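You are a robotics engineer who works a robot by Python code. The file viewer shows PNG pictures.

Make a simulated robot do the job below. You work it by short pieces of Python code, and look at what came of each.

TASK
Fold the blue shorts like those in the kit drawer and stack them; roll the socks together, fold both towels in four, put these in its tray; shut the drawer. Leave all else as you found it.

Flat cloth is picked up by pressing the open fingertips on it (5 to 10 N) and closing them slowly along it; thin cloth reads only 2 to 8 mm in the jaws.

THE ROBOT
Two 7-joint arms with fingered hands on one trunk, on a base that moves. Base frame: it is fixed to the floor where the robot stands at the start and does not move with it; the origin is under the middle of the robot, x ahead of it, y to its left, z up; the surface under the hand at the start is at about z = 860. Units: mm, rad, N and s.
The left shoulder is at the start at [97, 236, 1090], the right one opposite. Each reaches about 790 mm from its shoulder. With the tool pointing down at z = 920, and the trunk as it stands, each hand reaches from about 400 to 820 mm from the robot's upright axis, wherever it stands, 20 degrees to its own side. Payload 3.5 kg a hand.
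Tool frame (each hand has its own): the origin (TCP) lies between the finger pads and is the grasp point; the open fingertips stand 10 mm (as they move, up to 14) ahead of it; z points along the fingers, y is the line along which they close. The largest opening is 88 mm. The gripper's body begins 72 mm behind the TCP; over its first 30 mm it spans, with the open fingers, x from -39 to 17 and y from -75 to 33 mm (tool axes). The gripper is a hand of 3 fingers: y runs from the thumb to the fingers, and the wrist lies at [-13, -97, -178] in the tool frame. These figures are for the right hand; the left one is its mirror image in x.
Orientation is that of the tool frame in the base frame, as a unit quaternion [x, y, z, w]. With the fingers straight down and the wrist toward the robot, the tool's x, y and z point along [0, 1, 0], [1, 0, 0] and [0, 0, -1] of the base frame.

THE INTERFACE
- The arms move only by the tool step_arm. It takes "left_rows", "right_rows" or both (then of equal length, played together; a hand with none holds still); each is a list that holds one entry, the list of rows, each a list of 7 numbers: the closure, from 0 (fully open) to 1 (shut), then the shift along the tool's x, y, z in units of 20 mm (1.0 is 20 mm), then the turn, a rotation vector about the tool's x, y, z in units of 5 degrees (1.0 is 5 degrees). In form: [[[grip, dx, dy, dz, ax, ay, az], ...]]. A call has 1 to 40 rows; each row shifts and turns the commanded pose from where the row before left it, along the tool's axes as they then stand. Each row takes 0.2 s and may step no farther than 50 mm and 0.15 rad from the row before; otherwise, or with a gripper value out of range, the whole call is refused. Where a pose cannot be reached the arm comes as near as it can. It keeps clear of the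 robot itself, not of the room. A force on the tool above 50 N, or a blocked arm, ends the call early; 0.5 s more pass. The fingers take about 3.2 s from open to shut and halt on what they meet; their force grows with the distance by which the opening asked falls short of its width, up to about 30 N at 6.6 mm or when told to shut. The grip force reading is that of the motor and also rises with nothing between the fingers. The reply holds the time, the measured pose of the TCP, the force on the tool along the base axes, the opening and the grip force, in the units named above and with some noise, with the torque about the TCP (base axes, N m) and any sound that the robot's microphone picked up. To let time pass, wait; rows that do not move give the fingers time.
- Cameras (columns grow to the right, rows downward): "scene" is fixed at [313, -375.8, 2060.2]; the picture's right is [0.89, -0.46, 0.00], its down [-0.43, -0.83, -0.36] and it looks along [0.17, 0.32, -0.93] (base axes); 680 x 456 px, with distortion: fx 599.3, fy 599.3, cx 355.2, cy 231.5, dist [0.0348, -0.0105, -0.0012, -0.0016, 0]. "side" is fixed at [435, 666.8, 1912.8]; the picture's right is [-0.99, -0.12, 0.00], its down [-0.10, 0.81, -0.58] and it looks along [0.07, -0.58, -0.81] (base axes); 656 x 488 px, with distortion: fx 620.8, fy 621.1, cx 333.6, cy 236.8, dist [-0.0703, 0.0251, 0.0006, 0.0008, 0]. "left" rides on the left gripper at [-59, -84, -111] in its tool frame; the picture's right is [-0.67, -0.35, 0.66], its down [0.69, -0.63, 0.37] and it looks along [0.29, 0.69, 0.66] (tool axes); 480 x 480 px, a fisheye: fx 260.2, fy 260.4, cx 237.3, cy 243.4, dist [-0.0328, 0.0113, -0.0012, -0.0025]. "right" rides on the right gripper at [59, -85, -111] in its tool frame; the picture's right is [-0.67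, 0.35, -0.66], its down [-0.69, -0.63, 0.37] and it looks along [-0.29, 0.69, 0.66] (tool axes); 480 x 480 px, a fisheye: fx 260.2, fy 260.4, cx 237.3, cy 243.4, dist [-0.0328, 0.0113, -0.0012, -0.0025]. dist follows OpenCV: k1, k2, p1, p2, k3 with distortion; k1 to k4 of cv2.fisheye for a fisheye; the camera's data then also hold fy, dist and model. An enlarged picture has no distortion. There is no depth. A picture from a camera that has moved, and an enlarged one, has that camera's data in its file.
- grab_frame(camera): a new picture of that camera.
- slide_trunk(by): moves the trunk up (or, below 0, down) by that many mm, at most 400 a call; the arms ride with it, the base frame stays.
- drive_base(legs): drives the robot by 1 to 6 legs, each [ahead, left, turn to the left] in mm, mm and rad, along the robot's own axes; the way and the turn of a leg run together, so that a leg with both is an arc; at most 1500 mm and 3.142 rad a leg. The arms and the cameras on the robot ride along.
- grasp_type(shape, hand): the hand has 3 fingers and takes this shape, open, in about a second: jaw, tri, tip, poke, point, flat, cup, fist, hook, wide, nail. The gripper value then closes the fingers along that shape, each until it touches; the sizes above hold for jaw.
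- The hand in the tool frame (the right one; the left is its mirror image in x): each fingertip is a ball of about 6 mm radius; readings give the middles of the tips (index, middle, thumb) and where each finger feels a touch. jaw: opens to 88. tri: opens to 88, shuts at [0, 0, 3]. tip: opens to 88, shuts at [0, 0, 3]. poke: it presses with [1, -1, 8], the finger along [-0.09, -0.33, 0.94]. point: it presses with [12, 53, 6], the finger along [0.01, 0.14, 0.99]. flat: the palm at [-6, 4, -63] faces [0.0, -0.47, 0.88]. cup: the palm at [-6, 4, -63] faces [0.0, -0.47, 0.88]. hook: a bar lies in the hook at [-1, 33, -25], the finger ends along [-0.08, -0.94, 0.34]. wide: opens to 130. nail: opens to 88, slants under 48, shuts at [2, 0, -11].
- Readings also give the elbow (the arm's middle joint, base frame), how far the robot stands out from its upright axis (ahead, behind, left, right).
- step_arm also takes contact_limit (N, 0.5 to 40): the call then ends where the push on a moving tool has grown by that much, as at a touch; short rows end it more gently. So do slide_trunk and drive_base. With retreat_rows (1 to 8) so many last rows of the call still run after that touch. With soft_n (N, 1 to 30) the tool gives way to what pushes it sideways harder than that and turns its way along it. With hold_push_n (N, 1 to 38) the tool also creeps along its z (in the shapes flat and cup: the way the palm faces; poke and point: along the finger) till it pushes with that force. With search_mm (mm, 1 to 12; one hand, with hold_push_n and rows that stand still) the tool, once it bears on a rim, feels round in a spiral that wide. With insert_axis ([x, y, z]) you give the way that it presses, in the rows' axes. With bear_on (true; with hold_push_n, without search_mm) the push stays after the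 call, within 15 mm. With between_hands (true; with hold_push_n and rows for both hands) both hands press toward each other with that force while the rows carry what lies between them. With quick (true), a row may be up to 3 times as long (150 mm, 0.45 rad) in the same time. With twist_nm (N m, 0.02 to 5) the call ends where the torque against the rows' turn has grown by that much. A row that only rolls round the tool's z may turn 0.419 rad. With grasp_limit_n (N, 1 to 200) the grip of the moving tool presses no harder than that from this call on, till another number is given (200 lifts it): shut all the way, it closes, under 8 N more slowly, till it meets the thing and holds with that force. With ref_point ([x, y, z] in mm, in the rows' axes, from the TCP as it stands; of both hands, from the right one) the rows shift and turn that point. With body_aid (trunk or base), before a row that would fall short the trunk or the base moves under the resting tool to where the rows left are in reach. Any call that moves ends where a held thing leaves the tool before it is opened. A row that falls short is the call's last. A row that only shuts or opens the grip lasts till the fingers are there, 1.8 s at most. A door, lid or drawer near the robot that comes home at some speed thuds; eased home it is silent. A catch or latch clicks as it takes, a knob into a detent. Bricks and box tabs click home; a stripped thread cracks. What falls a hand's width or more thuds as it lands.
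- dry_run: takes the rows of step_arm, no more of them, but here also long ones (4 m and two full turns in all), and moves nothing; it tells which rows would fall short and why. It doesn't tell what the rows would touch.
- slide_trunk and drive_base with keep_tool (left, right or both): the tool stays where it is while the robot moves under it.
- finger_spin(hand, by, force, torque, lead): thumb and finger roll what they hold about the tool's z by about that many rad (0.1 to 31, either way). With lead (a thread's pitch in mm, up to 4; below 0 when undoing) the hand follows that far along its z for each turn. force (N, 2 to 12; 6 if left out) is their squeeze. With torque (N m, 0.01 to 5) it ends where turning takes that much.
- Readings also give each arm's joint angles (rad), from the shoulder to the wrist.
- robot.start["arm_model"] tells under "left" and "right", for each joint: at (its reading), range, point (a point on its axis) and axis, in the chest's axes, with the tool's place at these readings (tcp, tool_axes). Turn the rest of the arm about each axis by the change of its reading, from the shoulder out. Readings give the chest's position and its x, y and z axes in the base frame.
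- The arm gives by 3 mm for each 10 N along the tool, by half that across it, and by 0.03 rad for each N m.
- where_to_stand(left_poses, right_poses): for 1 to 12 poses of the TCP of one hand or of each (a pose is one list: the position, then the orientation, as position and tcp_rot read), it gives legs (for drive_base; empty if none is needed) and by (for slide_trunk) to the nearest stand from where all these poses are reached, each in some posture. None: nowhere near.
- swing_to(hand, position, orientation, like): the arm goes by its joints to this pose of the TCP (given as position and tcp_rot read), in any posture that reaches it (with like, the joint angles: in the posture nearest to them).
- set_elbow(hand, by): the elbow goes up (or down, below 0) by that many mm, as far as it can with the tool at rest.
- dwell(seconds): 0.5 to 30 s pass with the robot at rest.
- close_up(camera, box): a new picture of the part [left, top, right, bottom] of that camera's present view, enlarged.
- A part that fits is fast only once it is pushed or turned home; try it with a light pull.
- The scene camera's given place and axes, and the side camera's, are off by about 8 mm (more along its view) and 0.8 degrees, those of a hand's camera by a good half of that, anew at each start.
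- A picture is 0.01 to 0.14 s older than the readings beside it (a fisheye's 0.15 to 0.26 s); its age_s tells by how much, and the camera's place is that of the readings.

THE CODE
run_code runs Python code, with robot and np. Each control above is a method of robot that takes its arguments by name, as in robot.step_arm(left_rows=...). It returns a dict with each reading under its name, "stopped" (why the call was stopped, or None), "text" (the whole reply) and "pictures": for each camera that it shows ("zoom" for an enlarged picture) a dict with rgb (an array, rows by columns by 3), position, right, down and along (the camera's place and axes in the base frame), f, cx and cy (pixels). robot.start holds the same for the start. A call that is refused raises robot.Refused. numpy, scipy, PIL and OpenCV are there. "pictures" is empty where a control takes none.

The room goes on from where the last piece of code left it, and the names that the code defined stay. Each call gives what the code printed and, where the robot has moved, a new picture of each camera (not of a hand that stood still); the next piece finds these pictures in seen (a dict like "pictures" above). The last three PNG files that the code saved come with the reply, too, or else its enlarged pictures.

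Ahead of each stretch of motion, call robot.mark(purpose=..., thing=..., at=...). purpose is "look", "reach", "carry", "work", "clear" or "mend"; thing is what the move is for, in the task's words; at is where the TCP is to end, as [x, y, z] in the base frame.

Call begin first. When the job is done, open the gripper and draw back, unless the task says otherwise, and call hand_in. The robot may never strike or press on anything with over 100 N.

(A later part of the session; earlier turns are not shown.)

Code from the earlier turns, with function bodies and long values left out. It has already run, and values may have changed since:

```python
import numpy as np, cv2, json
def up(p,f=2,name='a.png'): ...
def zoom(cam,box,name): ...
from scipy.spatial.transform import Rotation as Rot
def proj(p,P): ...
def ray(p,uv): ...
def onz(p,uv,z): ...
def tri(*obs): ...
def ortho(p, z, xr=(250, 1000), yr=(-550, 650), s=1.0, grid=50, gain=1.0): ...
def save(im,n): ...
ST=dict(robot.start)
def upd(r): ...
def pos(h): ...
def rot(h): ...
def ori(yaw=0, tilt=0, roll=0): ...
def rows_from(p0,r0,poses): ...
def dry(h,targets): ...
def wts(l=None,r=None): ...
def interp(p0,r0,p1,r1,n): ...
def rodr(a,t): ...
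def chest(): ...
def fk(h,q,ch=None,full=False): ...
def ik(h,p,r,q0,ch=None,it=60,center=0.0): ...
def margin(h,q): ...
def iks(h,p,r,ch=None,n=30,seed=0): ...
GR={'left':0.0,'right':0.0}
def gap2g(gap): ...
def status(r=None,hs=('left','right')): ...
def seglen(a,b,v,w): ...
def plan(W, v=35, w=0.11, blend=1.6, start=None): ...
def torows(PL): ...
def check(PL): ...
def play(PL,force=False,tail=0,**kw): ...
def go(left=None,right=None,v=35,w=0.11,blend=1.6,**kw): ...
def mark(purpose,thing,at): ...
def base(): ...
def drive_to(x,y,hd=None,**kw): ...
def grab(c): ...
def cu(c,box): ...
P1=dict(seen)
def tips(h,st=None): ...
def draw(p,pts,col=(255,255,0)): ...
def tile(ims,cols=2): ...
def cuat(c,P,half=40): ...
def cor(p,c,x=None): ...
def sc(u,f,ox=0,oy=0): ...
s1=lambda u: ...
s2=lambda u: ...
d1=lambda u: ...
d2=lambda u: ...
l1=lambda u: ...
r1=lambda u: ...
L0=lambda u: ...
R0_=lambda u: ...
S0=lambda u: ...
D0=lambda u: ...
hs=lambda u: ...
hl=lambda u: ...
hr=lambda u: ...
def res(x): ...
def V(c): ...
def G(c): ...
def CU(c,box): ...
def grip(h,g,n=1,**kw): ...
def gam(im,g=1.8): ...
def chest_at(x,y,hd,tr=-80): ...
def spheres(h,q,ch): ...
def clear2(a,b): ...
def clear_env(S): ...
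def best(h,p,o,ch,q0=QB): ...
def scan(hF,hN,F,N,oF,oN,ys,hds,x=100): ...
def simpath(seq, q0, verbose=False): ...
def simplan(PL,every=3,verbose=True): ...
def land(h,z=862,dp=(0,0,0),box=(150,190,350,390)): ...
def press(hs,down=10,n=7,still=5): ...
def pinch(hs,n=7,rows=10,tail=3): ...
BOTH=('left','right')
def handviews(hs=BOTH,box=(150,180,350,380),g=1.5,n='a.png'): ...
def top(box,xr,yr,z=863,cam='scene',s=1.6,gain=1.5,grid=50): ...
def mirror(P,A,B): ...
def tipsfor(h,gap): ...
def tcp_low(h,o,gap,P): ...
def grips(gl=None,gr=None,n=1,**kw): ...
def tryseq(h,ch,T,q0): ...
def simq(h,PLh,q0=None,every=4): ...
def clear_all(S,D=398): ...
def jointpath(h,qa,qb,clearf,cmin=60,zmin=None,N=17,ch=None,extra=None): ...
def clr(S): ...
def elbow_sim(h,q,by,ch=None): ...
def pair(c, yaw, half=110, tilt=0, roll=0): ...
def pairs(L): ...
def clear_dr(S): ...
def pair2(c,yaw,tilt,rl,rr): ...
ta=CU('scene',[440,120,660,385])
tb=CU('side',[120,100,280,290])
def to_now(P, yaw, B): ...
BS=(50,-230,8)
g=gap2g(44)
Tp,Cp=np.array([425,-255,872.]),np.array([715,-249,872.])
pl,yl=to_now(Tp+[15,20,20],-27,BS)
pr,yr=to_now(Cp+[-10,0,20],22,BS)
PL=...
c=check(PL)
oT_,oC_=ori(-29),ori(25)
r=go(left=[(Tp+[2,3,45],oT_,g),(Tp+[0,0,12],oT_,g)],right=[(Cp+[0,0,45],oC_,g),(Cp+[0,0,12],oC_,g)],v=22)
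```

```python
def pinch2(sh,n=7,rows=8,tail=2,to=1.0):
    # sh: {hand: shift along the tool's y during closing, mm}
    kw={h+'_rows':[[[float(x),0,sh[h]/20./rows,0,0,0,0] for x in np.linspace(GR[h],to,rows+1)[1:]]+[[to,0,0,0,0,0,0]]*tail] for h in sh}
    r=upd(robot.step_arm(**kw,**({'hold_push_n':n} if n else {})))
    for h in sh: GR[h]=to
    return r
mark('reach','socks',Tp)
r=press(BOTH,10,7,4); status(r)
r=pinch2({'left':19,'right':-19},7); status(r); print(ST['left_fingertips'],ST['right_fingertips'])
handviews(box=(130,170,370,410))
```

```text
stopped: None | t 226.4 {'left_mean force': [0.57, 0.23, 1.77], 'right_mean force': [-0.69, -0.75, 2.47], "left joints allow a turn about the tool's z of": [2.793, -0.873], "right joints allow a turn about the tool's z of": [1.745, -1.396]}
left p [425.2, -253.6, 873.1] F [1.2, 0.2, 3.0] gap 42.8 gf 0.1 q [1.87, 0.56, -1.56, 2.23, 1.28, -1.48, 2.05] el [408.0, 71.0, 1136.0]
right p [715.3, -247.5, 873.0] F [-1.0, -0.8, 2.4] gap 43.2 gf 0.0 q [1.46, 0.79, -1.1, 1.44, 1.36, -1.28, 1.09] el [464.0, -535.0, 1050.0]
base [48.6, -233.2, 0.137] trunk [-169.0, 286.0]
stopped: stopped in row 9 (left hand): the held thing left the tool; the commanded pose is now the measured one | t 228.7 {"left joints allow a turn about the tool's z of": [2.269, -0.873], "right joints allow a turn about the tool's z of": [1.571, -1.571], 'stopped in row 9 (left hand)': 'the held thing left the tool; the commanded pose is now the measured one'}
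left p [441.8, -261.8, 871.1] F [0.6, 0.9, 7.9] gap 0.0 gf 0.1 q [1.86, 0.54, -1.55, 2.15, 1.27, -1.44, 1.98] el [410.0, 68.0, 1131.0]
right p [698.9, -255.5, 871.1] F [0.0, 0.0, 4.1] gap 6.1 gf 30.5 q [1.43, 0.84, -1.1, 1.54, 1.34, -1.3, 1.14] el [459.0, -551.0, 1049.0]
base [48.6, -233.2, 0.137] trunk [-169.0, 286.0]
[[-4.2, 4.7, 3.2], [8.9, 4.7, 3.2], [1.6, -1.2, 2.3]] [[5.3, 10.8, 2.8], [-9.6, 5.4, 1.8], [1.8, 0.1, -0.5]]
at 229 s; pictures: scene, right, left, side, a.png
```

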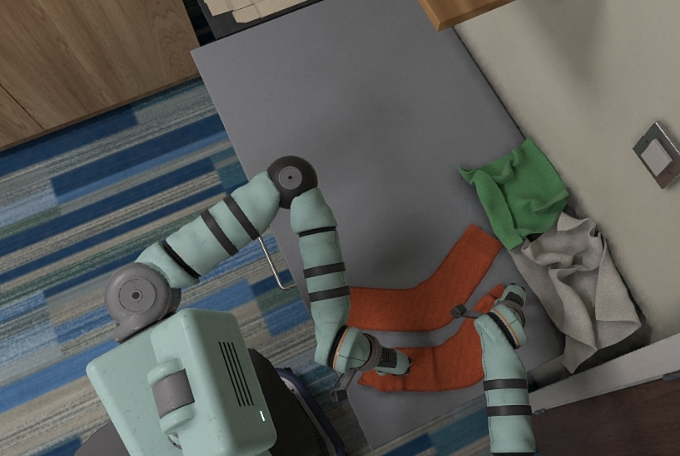

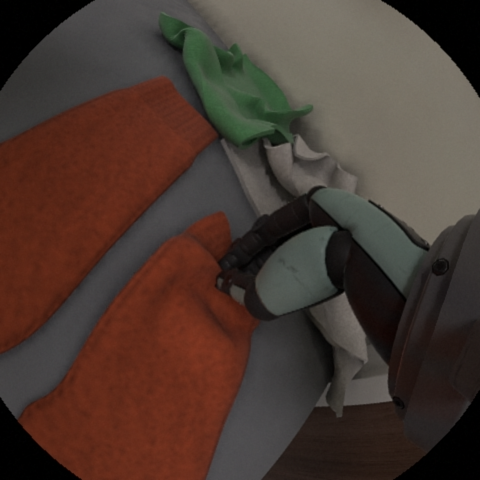

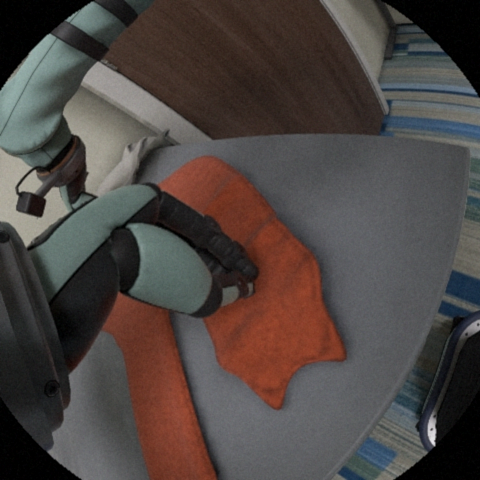

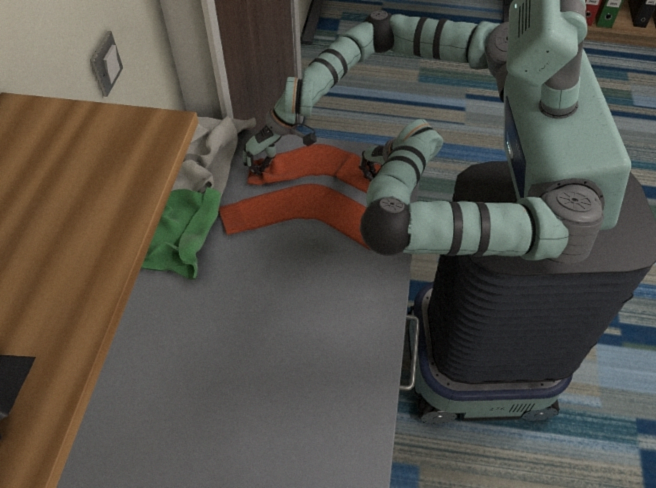

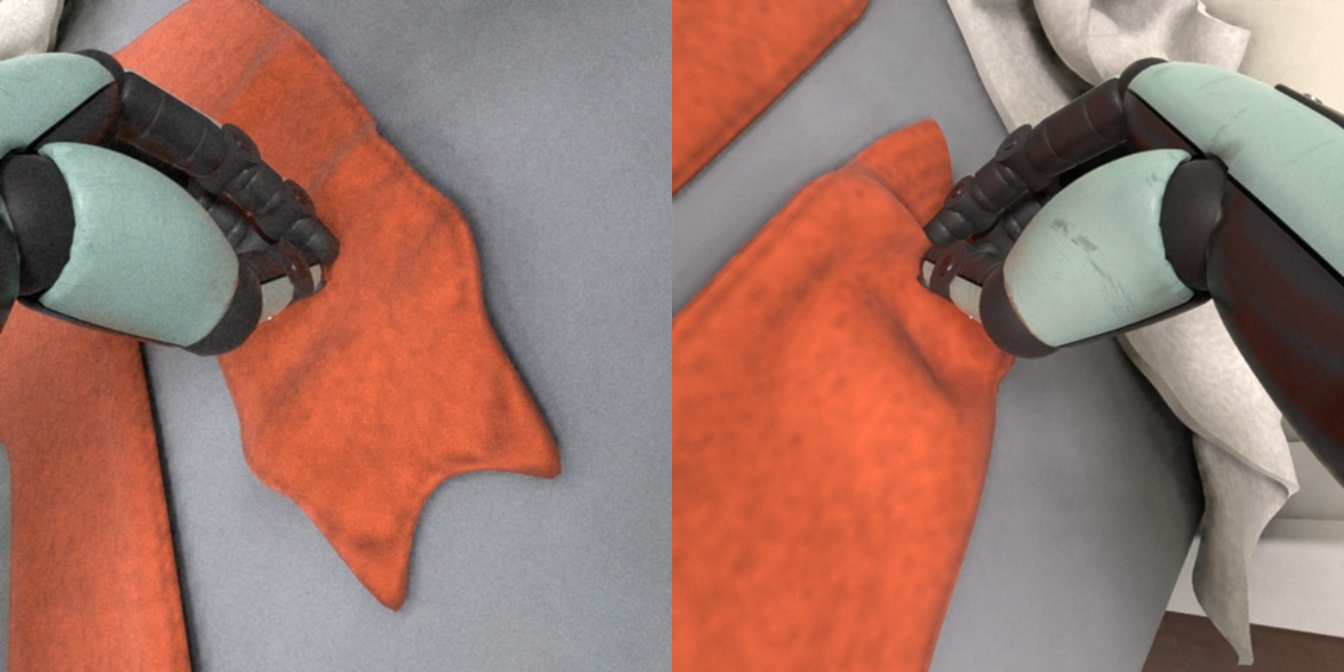

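```python
g=gap2g(62); oT_=ori(-29,2)
mark('mend','socks',[444,-265,871])
r=go(left=[(pos('left')+[0,0,12],oT_,0.85),((444,-265,882),oT_,g)],v=10); r=grip('left',g)
r=press(['left'],9,8,7); status(r,['left'])
r=pinch(['left'],8,12,2); status(r); print(ST['left_fingertips'])
handviews(box=(130,170,370,410))
```

```text
stopped: None | t 232.3 {'left_mean force': [0.36, 0.6, 10.42], 'right_mean force': [-0.04, -0.35, 4.32], "left joints allow a turn about the tool's z of": [2.269, -0.873]}
left p [443.7, -265.2, 871.6] F [0.3, 1.2, 8.3] gap 61.9 gf 0.1 q [1.85, 0.53, -1.55, 2.15, 1.24, -1.46, 2.0] el [410.0, 66.0, 1128.0]
base [48.6, -233.2, 0.137] trunk [-169.0, 286.0]
stopped: None | t 239.0 {'left_mean force': [0.93, 0.08, 7.62], 'right_mean force': [0.06, -0.08, 4.11], "left joints allow a turn about the tool's z of": [0.873, -0.873]}
left p [444.1, -264.8, 870.2] F [2.1, 1.4, 8.9] gap 7.8 gf 29.7 q [1.84, 0.53, -1.55, 2.16, 1.22, -1.46, 2.01] el [410.0, 67.0, 1126.0]
right p [698.9, -255.0, 871.2] F [0.3, -0.6, 4.0] gap 5.4 gf 30.2 q [1.43, 0.84, -1.1, 1.54, 1.34, -1.3, 1.14] el [459.0, -551.0, 1049.0]
base [48.6, -233.2, 0.137] trunk [-169.0, 286.0]
[[-6.9, 9.0, 1.7], [9.0, 7.7, 1.5], [-0.8, -2.7, 0.2]]
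at 239 s; pictures: scene, left, side, a.png
```

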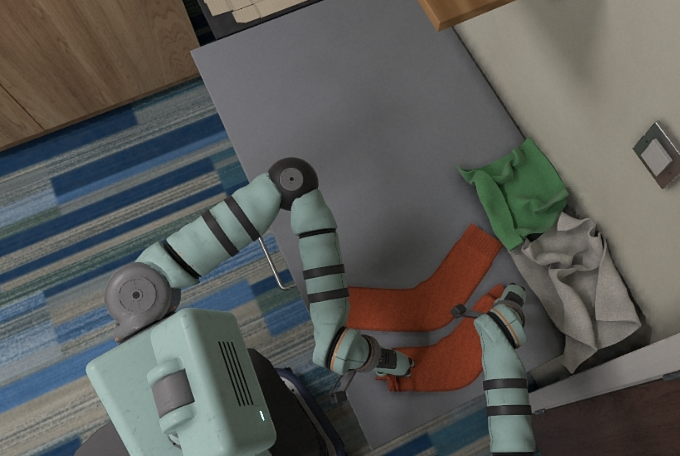

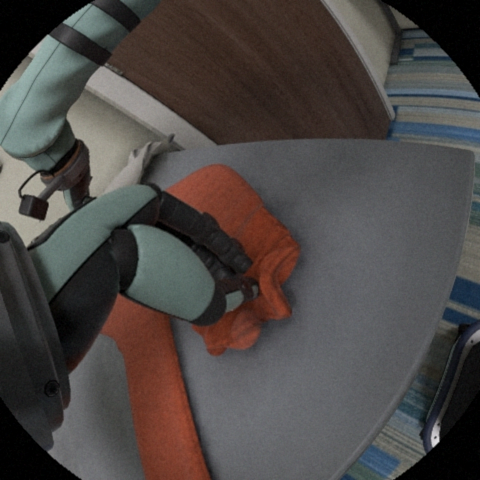

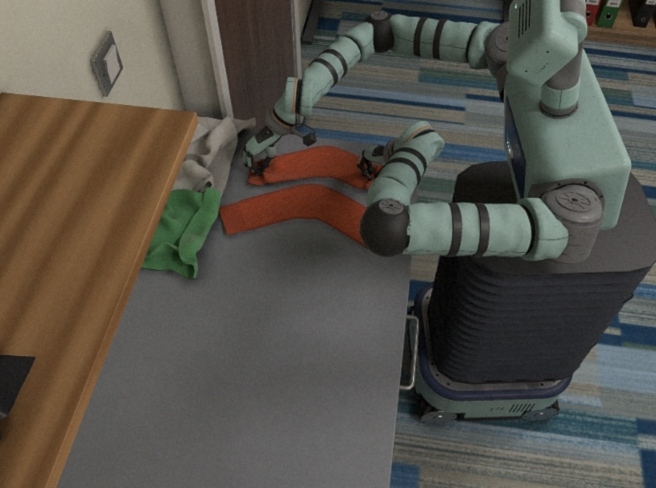

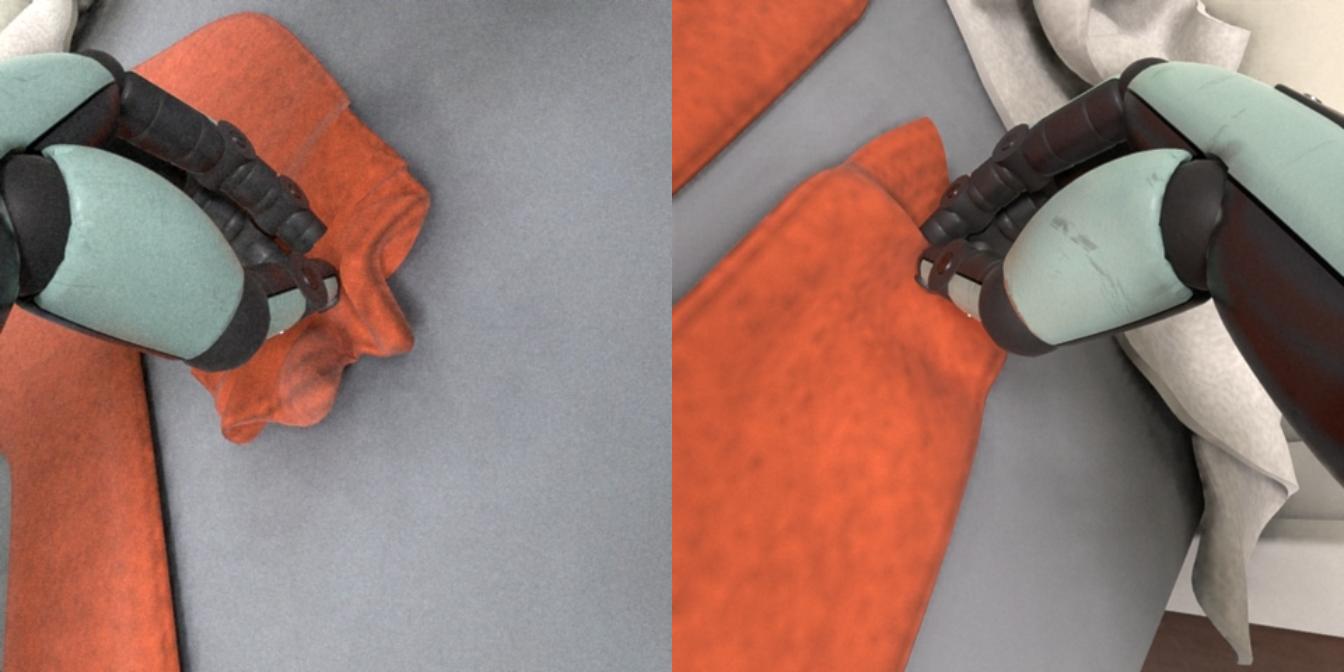

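```python
Lt,Rt=np.array([467,-138,879.]),np.array([705,-131,879.])
mark('carry','socks',Lt)
r=go(left=[((452,-255,950),oT_,1),((458,-210,962),oT_,1),(Lt,oT_,1)],right=[((699,-246,950),oC_,1),((702,-203,962),oC_,1),(Rt,oC_,1)],v=18,blend=2.5); status(r)
a=top([280,190,580,440],(330,830),(-330,0),z=866,s=1.8); b=top([200,120,430,280],(330,830),(-330,0),z=866,s=1.8,cam='side',gain=1.6); save(np.hstack([a,b]),'a.png')
```

```text
stopped: None | t 243.3 {"left joints allow a turn about the tool's z of": [2.094, -0.873], "right joints allow a turn about the tool's z of": [1.047, -1.047]}
left p [466.7, -137.8, 875.5] F [0.9, -0.5, 2.4] gap 4.8 gf 30.4 q [1.67, 1.0, -1.49, 2.34, 1.16, -1.26, 1.66] el [349.0, 201.0, 1119.0]
right p [705.6, -131.0, 877.4] F [-0.2, 0.6, 1.8] gap 5.4 gf 30.0 q [1.59, 0.48, -1.14, 1.18, 1.32, -1.33, 1.18] el [476.0, -433.0, 1054.0]
base [48.6, -233.2, 0.137] trunk [-169.0, 286.0]
at 243 s; pictures: scene, right, left, side, a.png
```

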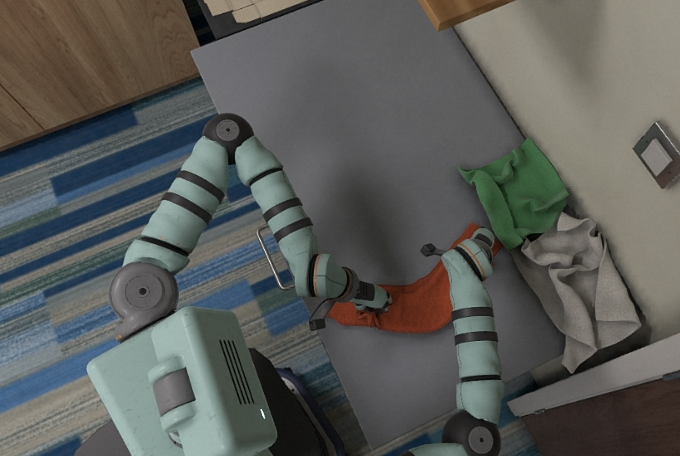

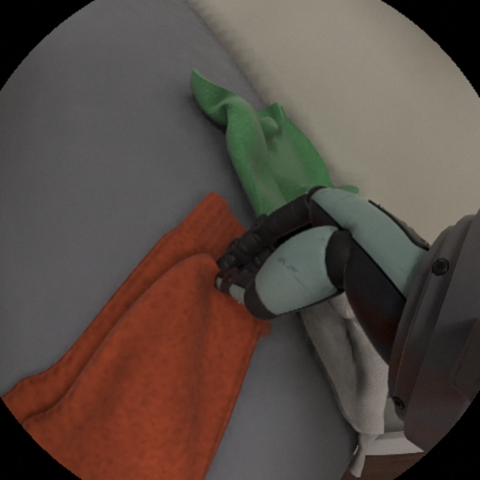

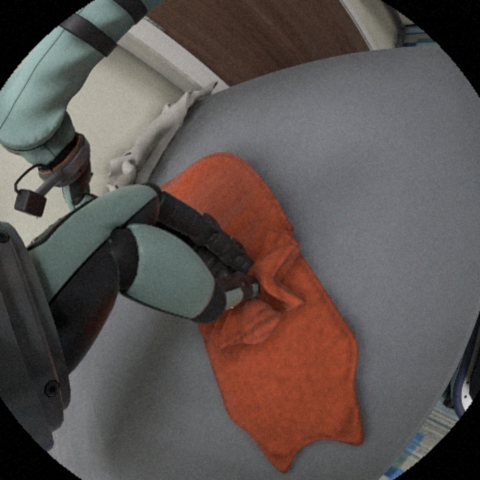

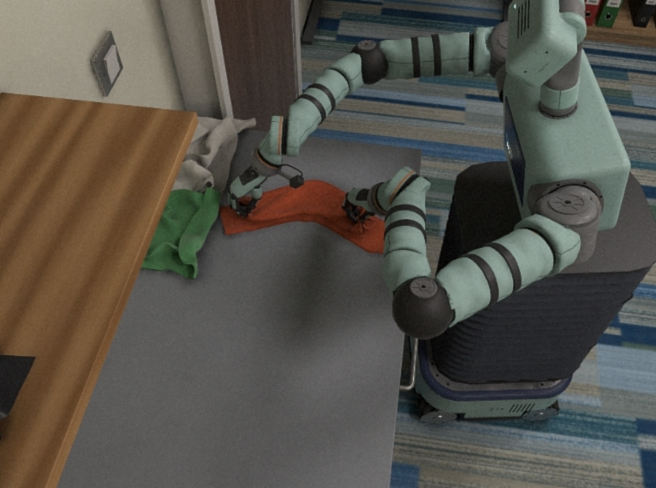

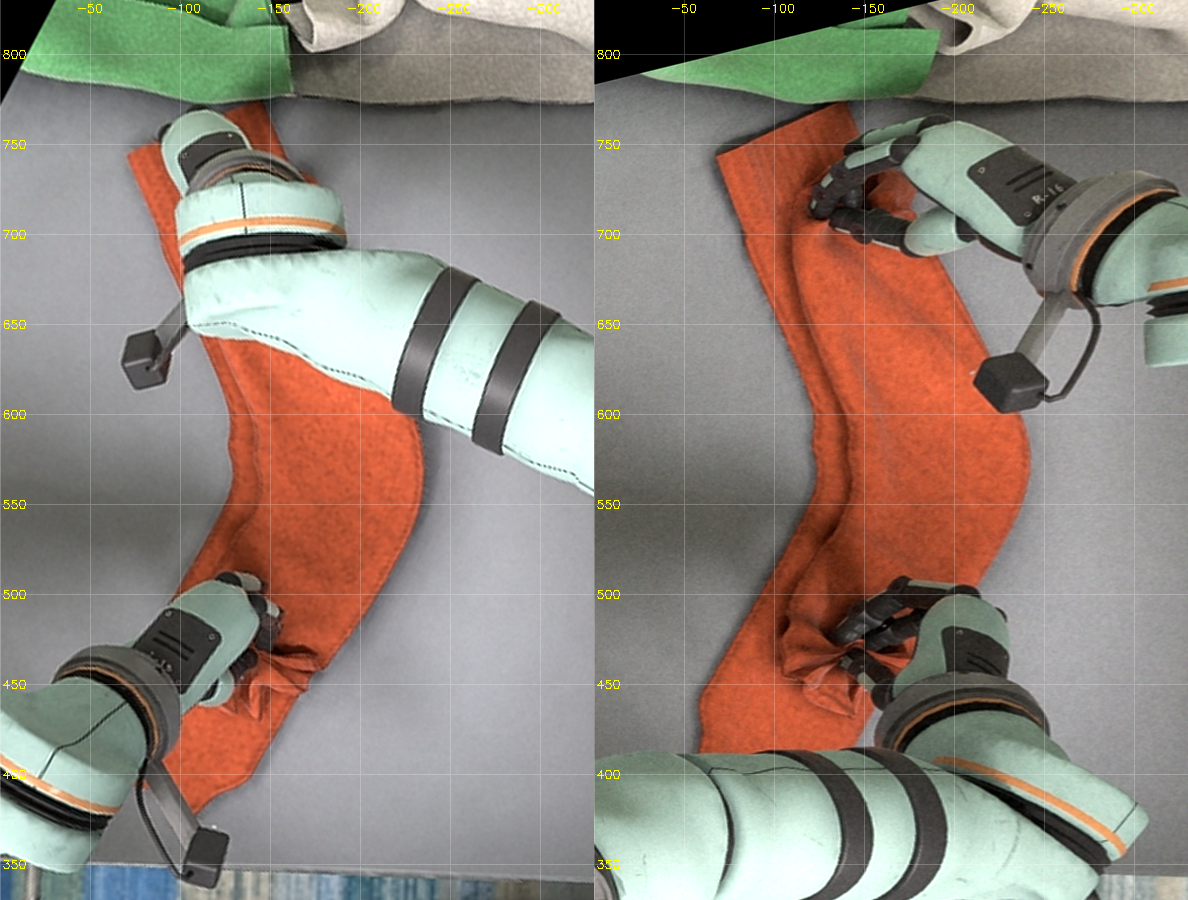

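```python
uT=oT_.apply([0,1,0]); uT[2]=0; uC=oC_.apply([0,1,0])
mark('clear','socks',[420,-110,930])
pl,pr=pos('left')+[0,4,0.5],pos('right')+[0,5,0]
PL={'left':[(pl,oT_,1)]+[(pl-uT*28*t,oT_,1-(1-gap2g(56))*t) for t in np.linspace(0,1,11)[1:]],'right':[(pr,oC_,1)]+[(pr+uC*22*t,oC_,1-(1-gap2g(44))*t) for t in np.linspace(0,1,11)[1:]]}
r=play(PL,tail=2)
r=go(left=[(pos('left')+[-6,3,20],oT_,GR['left']),(np.array([405,-105,935]),ori(-29,5),GR['left'])],right=[(pos('right')+[4,2,20],oC_,GR['right']),((640,-330,960),ori(15),GR['right'])],v=25); status(r)
a=top([280,190,580,440],(330,830),(-330,0),z=866,s=1.8); save(np.hstack([a,ortho(V('left'),866,(330,830),(-330,0),1.8,gain=1.3)]),'a.png')
```

```text
DRY: ['left hand would fall short: row 8, 9, 10, 11, 12 (row 8: joint 4, 6 at its end (1 is at the shoulder); short by 5.0 mm and 0.017 rad; another posture of the arm reaches the last pose; with body_aid the robot looks for a place from which the rows are in reach)']
Traceback (most recent call last):
  File "code86", line 7, in <module>
    r=go(left=[(pos('left')+[-6,3,20],oT_,GR['left']),(np.array([405,-105,935]),ori(-29,5),GR['left'])],right=[(pos('right')+[4,2,20],oC_,GR['right']),((640,-330,960),ori(15),GR['right'])],v=25); status(r)
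  File "code10", line 53, in go
    return play(plan(W,v,w,blend),**kw)
  File "code10", line 42, in play
    if not force: raise RuntimeError('would fall short')
                  ^^^^^^^^^^^^^^^^^^^^^^^^^^^^^^^^^^^^^^
RuntimeError: would fall short
at 246 s; pictures: scene, right, left, side
```

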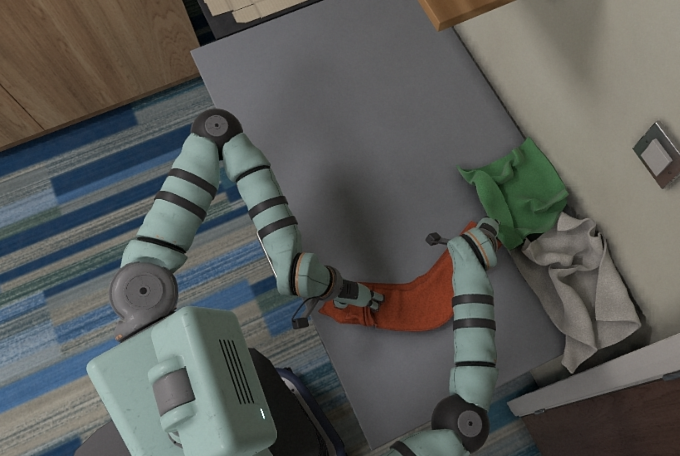

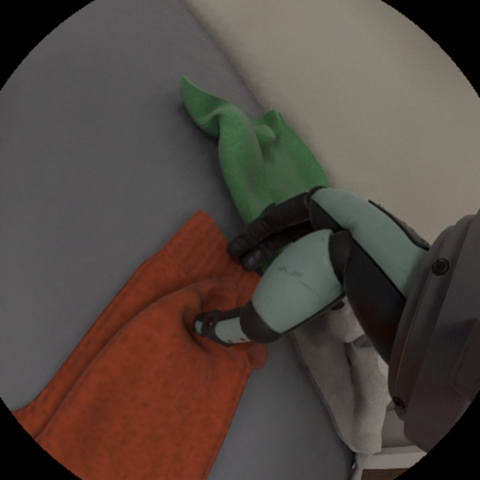

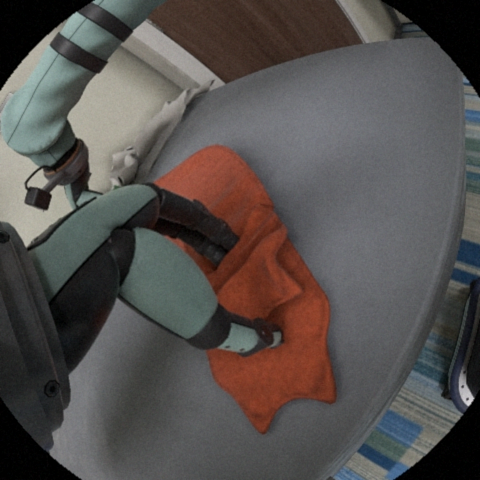

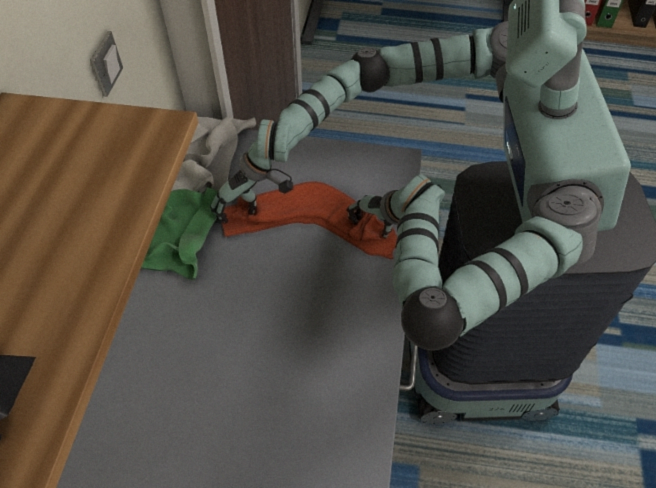

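```python
mark('clear','socks',[450,-125,940])
r=go(left=[(pos('left')+[0,0,20],oT_,GR['left']),(np.array([450,-125,940]),ori(-29,0),GR['left'])],right=[(pos('right')+[2,1,22],oC_,GR['right']),((600,-400,970),ori(15),GR['right'])],v=28); status(r)
a=top([280,190,580,440],(330,830),(-330,0),z=866,s=1.8); b=top([200,120,430,280],(330,830),(-330,0),z=866,s=1.8,cam='side',gain=1.6); save(np.hstack([a,b]),'a.png')
save(cv2.resize(gam(CU('left',(150,190,400,440))['rgb'],1.4),None,fx=1.6,fy=1.6),'b.png')
```

```text
stopped: None | t 250.0 {"left joints allow a turn about the tool's z of": [2.094, -1.92], "right joints allow a turn about the tool's z of": [1.745, -1.92]}
left p [449.6, -125.4, 941.1] F [0.4, -0.3, -0.9] gap 55.4 gf 0.0 q [1.85, 1.12, -1.44, 2.41, 1.44, -1.27, 1.6] el [326.0, 212.0, 1175.0]
right p [599.3, -400.3, 969.6] F [-0.8, -0.2, 0.2] gap 43.5 gf 0.0 q [1.41, 1.46, -0.98, 2.13, 1.63, -1.45, 1.4] el [364.0, -687.0, 1133.0]
base [48.6, -233.2, 0.137] trunk [-169.0, 286.0]
at 250 s; pictures: scene, right, left, side, a.png, b.png
```

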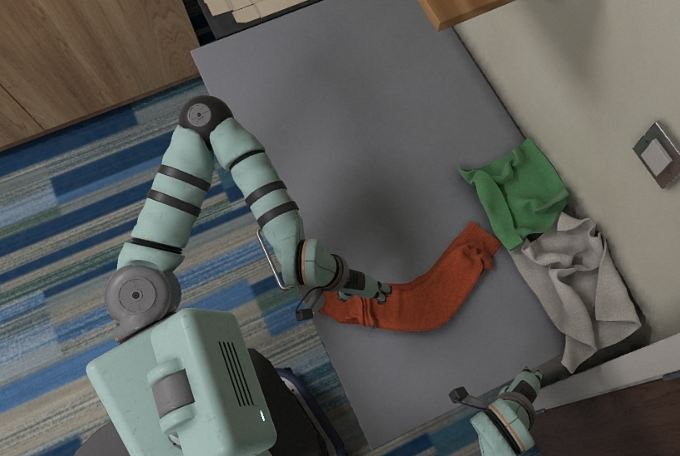

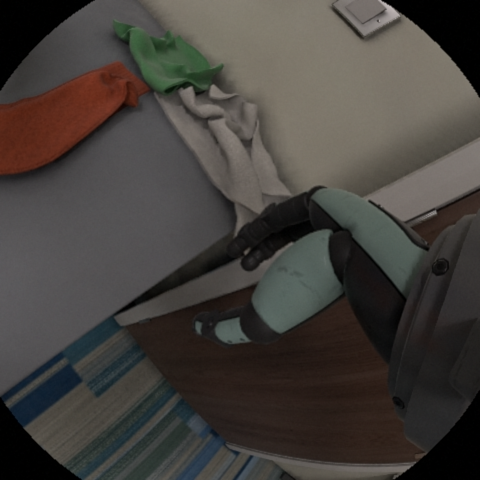

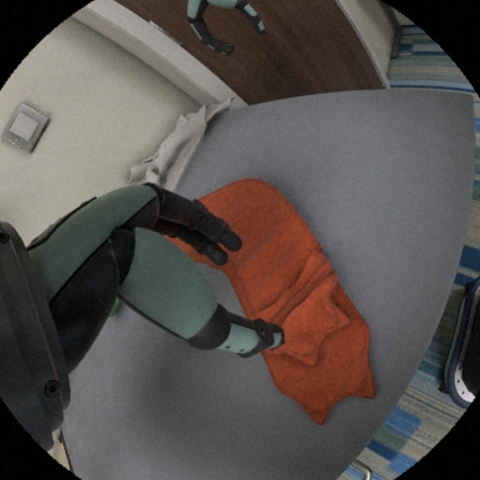

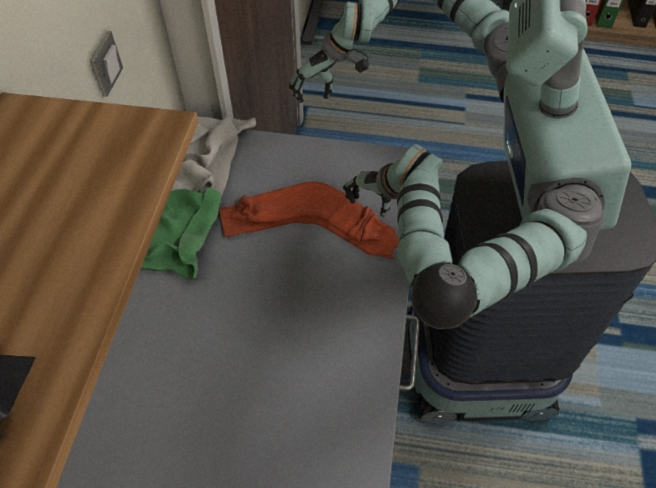

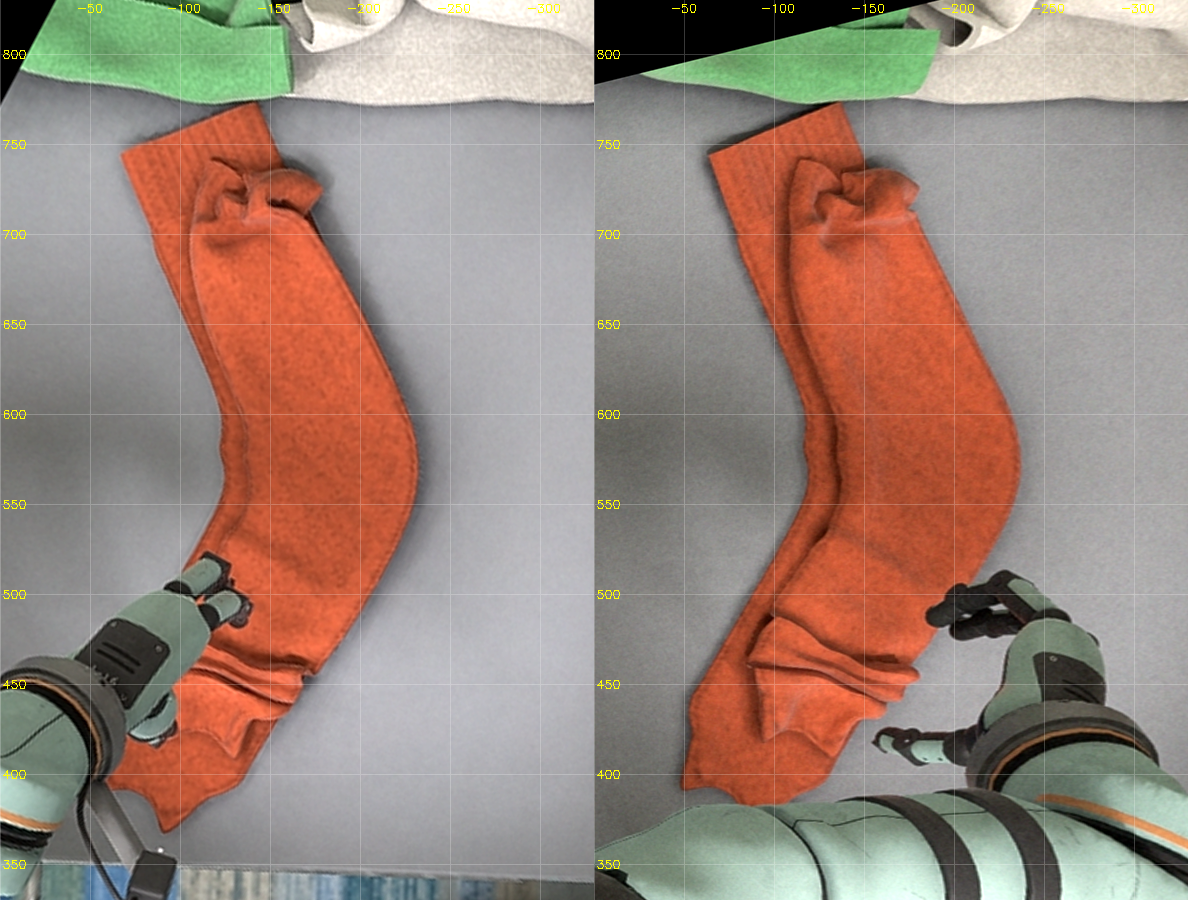

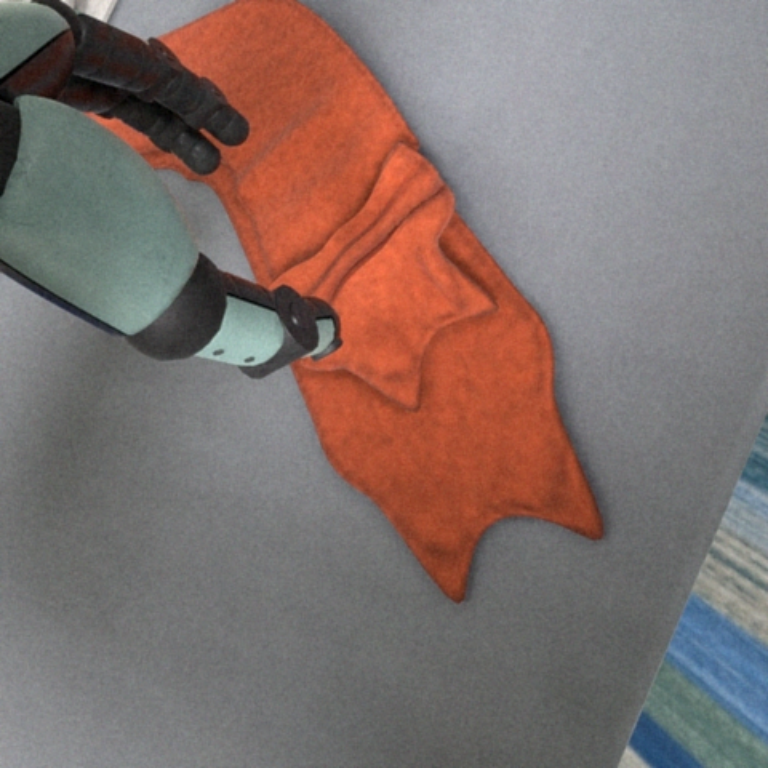

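```python
def sweep(h,ch,P,yaw,q0,tilts):
    q=np.array(q0); out=[]
    for t in tilts:
        q,e=ik(h,P,ori(yaw,t),q,ch,60,0.0); S=spheres(h,q,ch); out.append((t,int(round(e)),round(margin(h,q),2),round(clear_env(S))))
    return out
ql=np.array(ST['left_joint angles']); tl=[0,15,30,40,20,0,-20,-40,-55,-70]
for B in [(-60,-233,8),(-90,-260,0),(-60,-330,10),(-110,-200,-10)]:
    ch=chest_at(*B,tr=0); print(B)
    for P,yaw in(((430,-115,880),-29),((480,-130,885),0),((480,-130,885),25)):
        print('  ',yaw,[x for x in sweep('left',ch,P,yaw,ql,tl) if x[0] in(30,40,-40,-55,-70)])
```

```text
(-60, -233, 8)
   -29 [(30, 0, 0.26, 50), (40, 0, 0.26, 34), (-40, 0, 0.51, 59), (-55, 0, 0.19, 46), (-70, 0, 0.02, 29)]
   0 [(30, 0, 0.43, 54), (40, 0, 0.42, 32), (-40, 0, 0.47, 64), (-55, 0, 0.11, 51), (-70, 229, 0.02, 45)]
   25 [(30, 0, 0.02, 54), (40, 0, 0.03, 32), (-40, 0, 0.7, 64), (-55, 0, 0.43, 51), (-70, 27, 0.02, 31)]
(-90, -260, 0)
   -29 [(30, 0, 0.24, 50), (40, 0, 0.24, 34), (-40, 0, 0.53, 59), (-55, 0, 0.22, 46), (-70, 0, 0.02, 29)]
   0 [(30, 0, 0.36, 54), (40, 0, 0.35, 32), (-40, 0, 0.48, 64), (-55, 0, 0.12, 51), (-70, 128, 0.02, 22)]
   25 [(30, 0, 0.02, 54), (40, 0, 0.04, 32), (-40, 0, 0.65, 64), (-55, 0, 0.35, 51), (-70, 17, 0.02, 35)]
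(-60, -330, 10)
   -29 [(30, 0, 0.31, 50), (40, 0, 0.32, 34), (-40, 0, 0.5, 59), (-55, 0, 0.21, 46), (-70, 0, 0.02, 29)]
   0 [(30, 0, 0.37, 54), (40, 0, 0.35, 32), (-40, 0, 0.47, 64), (-55, 0, 0.12, 51), (-70, 210, 0.02, 45)]
   25 [(30, 0, 0.17, 54), (40, 0, 0.02, 32), (-40, 0, 0.51, 64), (-55, 0, 0.16, 51), (-70, 38, 0.02, 31)]
(-110, -200, -10)
   -29 [(30, 0, 0.17, 50), (40, 0, 0.18, 34), (-40, 0, 0.55, 59), (-55, 0, 0.24, 46), (-70, 2, 0.02, 29)]
   0 [(30, 0, 0.35, 54), (40, 0, 0.34, 32), (-40, 0, 0.48, 64), (-55, 0, 0.12, 51), (-70, 45, 0.02, 33)]
   25 [(30, 0, 0.02, 54), (40, 0, 0.03, 31), (-40, 0, 0.61, 64), (-55, 0, 0.47, 51), (-70, 0, 0.18, 34)]
at 250 s; pictures: none, as the robot has not moved
```

```python
mark('reach','socks',[417,-110,871])
r=drive_to(-65,-290,np.radians(8))
u=np.array([0.875,-0.485,0]); O=np.array([385,-92,0.]); g=gap2g(54); oT_=ori(-29,3)
P=O+u*39
r=go(left=[(P+[0,0,915],oT_,g),(P+[0,0,884],oT_,g)],v=25); status(r)
save(tile([land('left',864,box=(130,170,370,410))]),'a.png')
```

```text
stopped: None | t 253.8 {"left joints allow a turn about the tool's z of": [2.094, -1.396]}
left p [418.8, -110.8, 884.3] F [-1.1, 0.8, 2.2] gap 55.4 gf 0.1 q [1.59, 1.21, -1.43, 2.14, 1.27, -0.96, 1.14] el [184.0, 192.0, 1124.0]
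right p [483.9, -454.2, 969.0] F [0.4, -1.2, 0.3] gap 43.5 gf 0.2 q [1.41, 1.46, -0.98, 2.14, 1.63, -1.45, 1.4] el [250.0, -743.0, 1133.0]
base [-70.4, -288.8, 0.138] trunk [-170.0, 285.0]
at 254 s; pictures: scene, right, left, side, a.png
```

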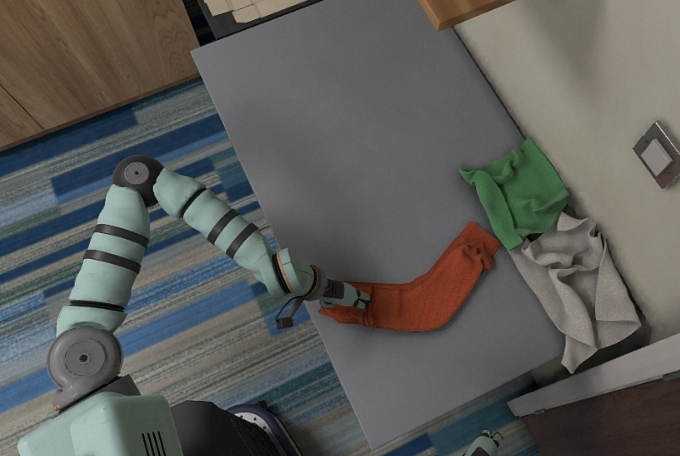

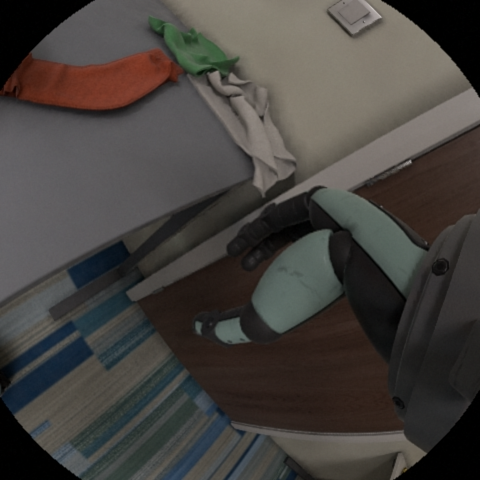

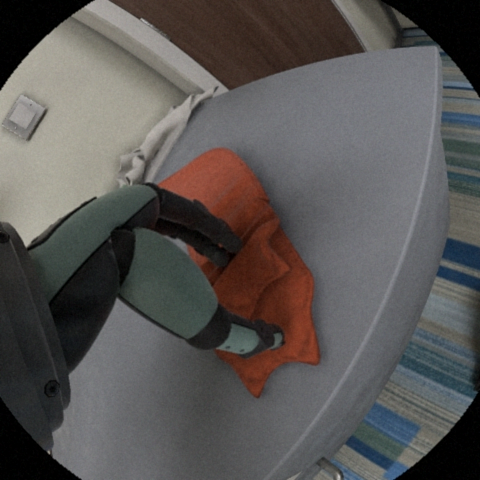

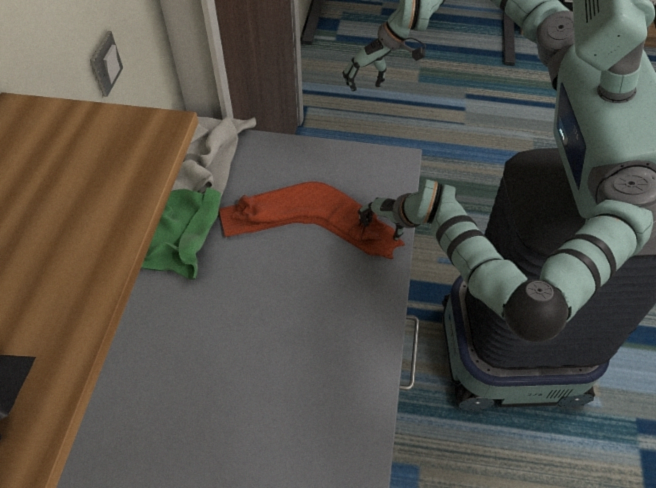

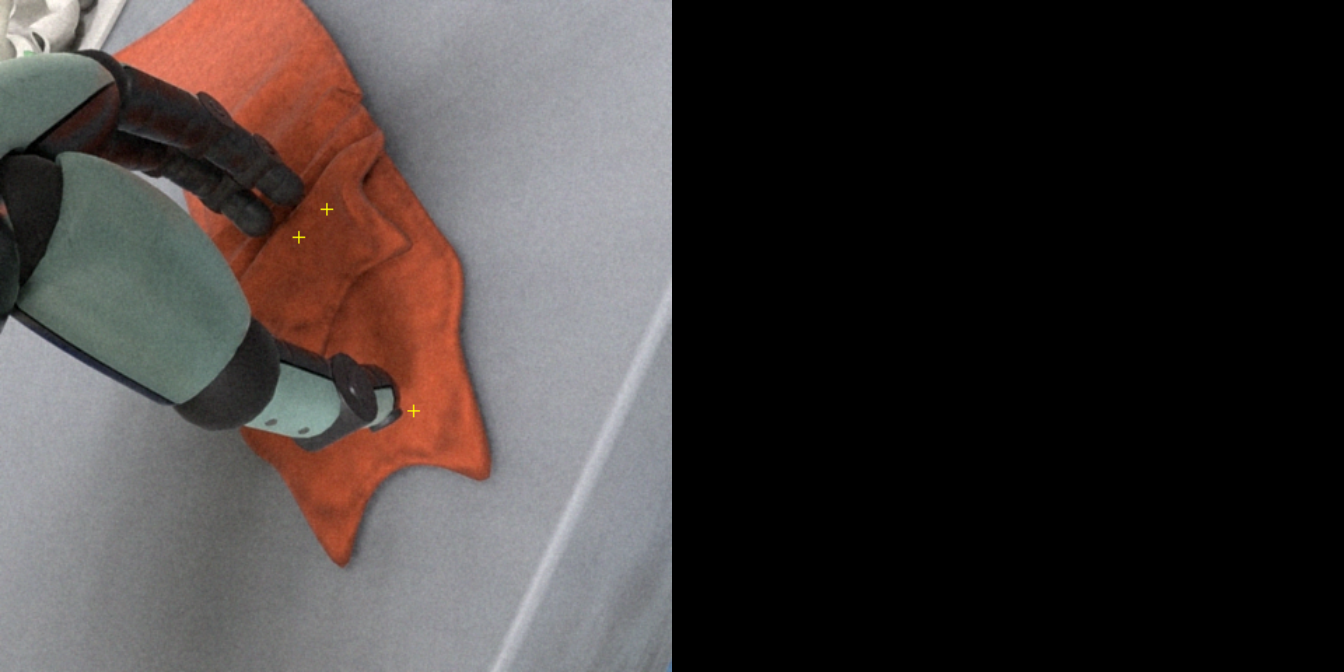

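```python
oT_=ori(-29,5)
mark('reach','socks',P+[0,0,871])
r=go(left=[(P-u*2+[0,0,877],oT_,g)],v=10)
r=press(['left'],4,8,6); status(r,['left'])
r=pinch(['left'],8,10,2); status(r,['left']); print(ST['left_fingertips'])
def sockview(n='a.png',box=(140,170,380,410),P=None):
    P=pos('left') if P is None else P
    a=cv2.resize(gam(CU('left',box)['rgb'],1.4),(600,600)); b=gam(cuat('side',P,42)['rgb'],1.6); c=gam(cuat('scene',P,42)['rgb'],1.5)
    o=np.zeros((945,1280,3),np.uint8); o[:600,:600]=a; o[:b.shape[0],600:600+b.shape[1]]=b; o[490:490+c.shape[0],600:600+c.shape[1]]=c; save(o,n)
sockview()
```

```text
stopped: None | t 256.5 {'left_mean force': [-0.73, 0.13, 7.97], 'right_mean force': [0.4, -1.04, 0.31], "left joints allow a turn about the tool's z of": [0.349, -1.222]}
left p [417.5, -109.7, 873.3] F [-1.0, 0.6, 8.3] gap 53.7 gf 0.1 q [1.54, 1.21, -1.42, 2.15, 1.17, -0.93, 1.18] el [181.0, 195.0, 1113.0]
base [-70.4, -288.8, 0.138] trunk [-170.0, 285.0]
stopped: None | t 261.6 {'left_mean force': [0.08, -0.37, 7.25], 'right_mean force': [0.5, -1.03, 0.07], "left joints allow a turn about the tool's z of": [0.349, -1.222]}
left p [418.3, -111.1, 872.3] F [-0.6, -0.5, 8.3] gap 0.0 gf 30.1 q [1.53, 1.21, -1.42, 2.15, 1.15, -0.93, 1.18] el [181.0, 195.0, 1111.0]
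base [-70.4, -288.9, 0.136] trunk [-170.0, 285.0]
[[-4.6, 5.7, 4.2], [10.0, 4.1, 2.1], [0.0, -7.4, 1.7]]
at 262 s; pictures: scene, left, side, a.png
```

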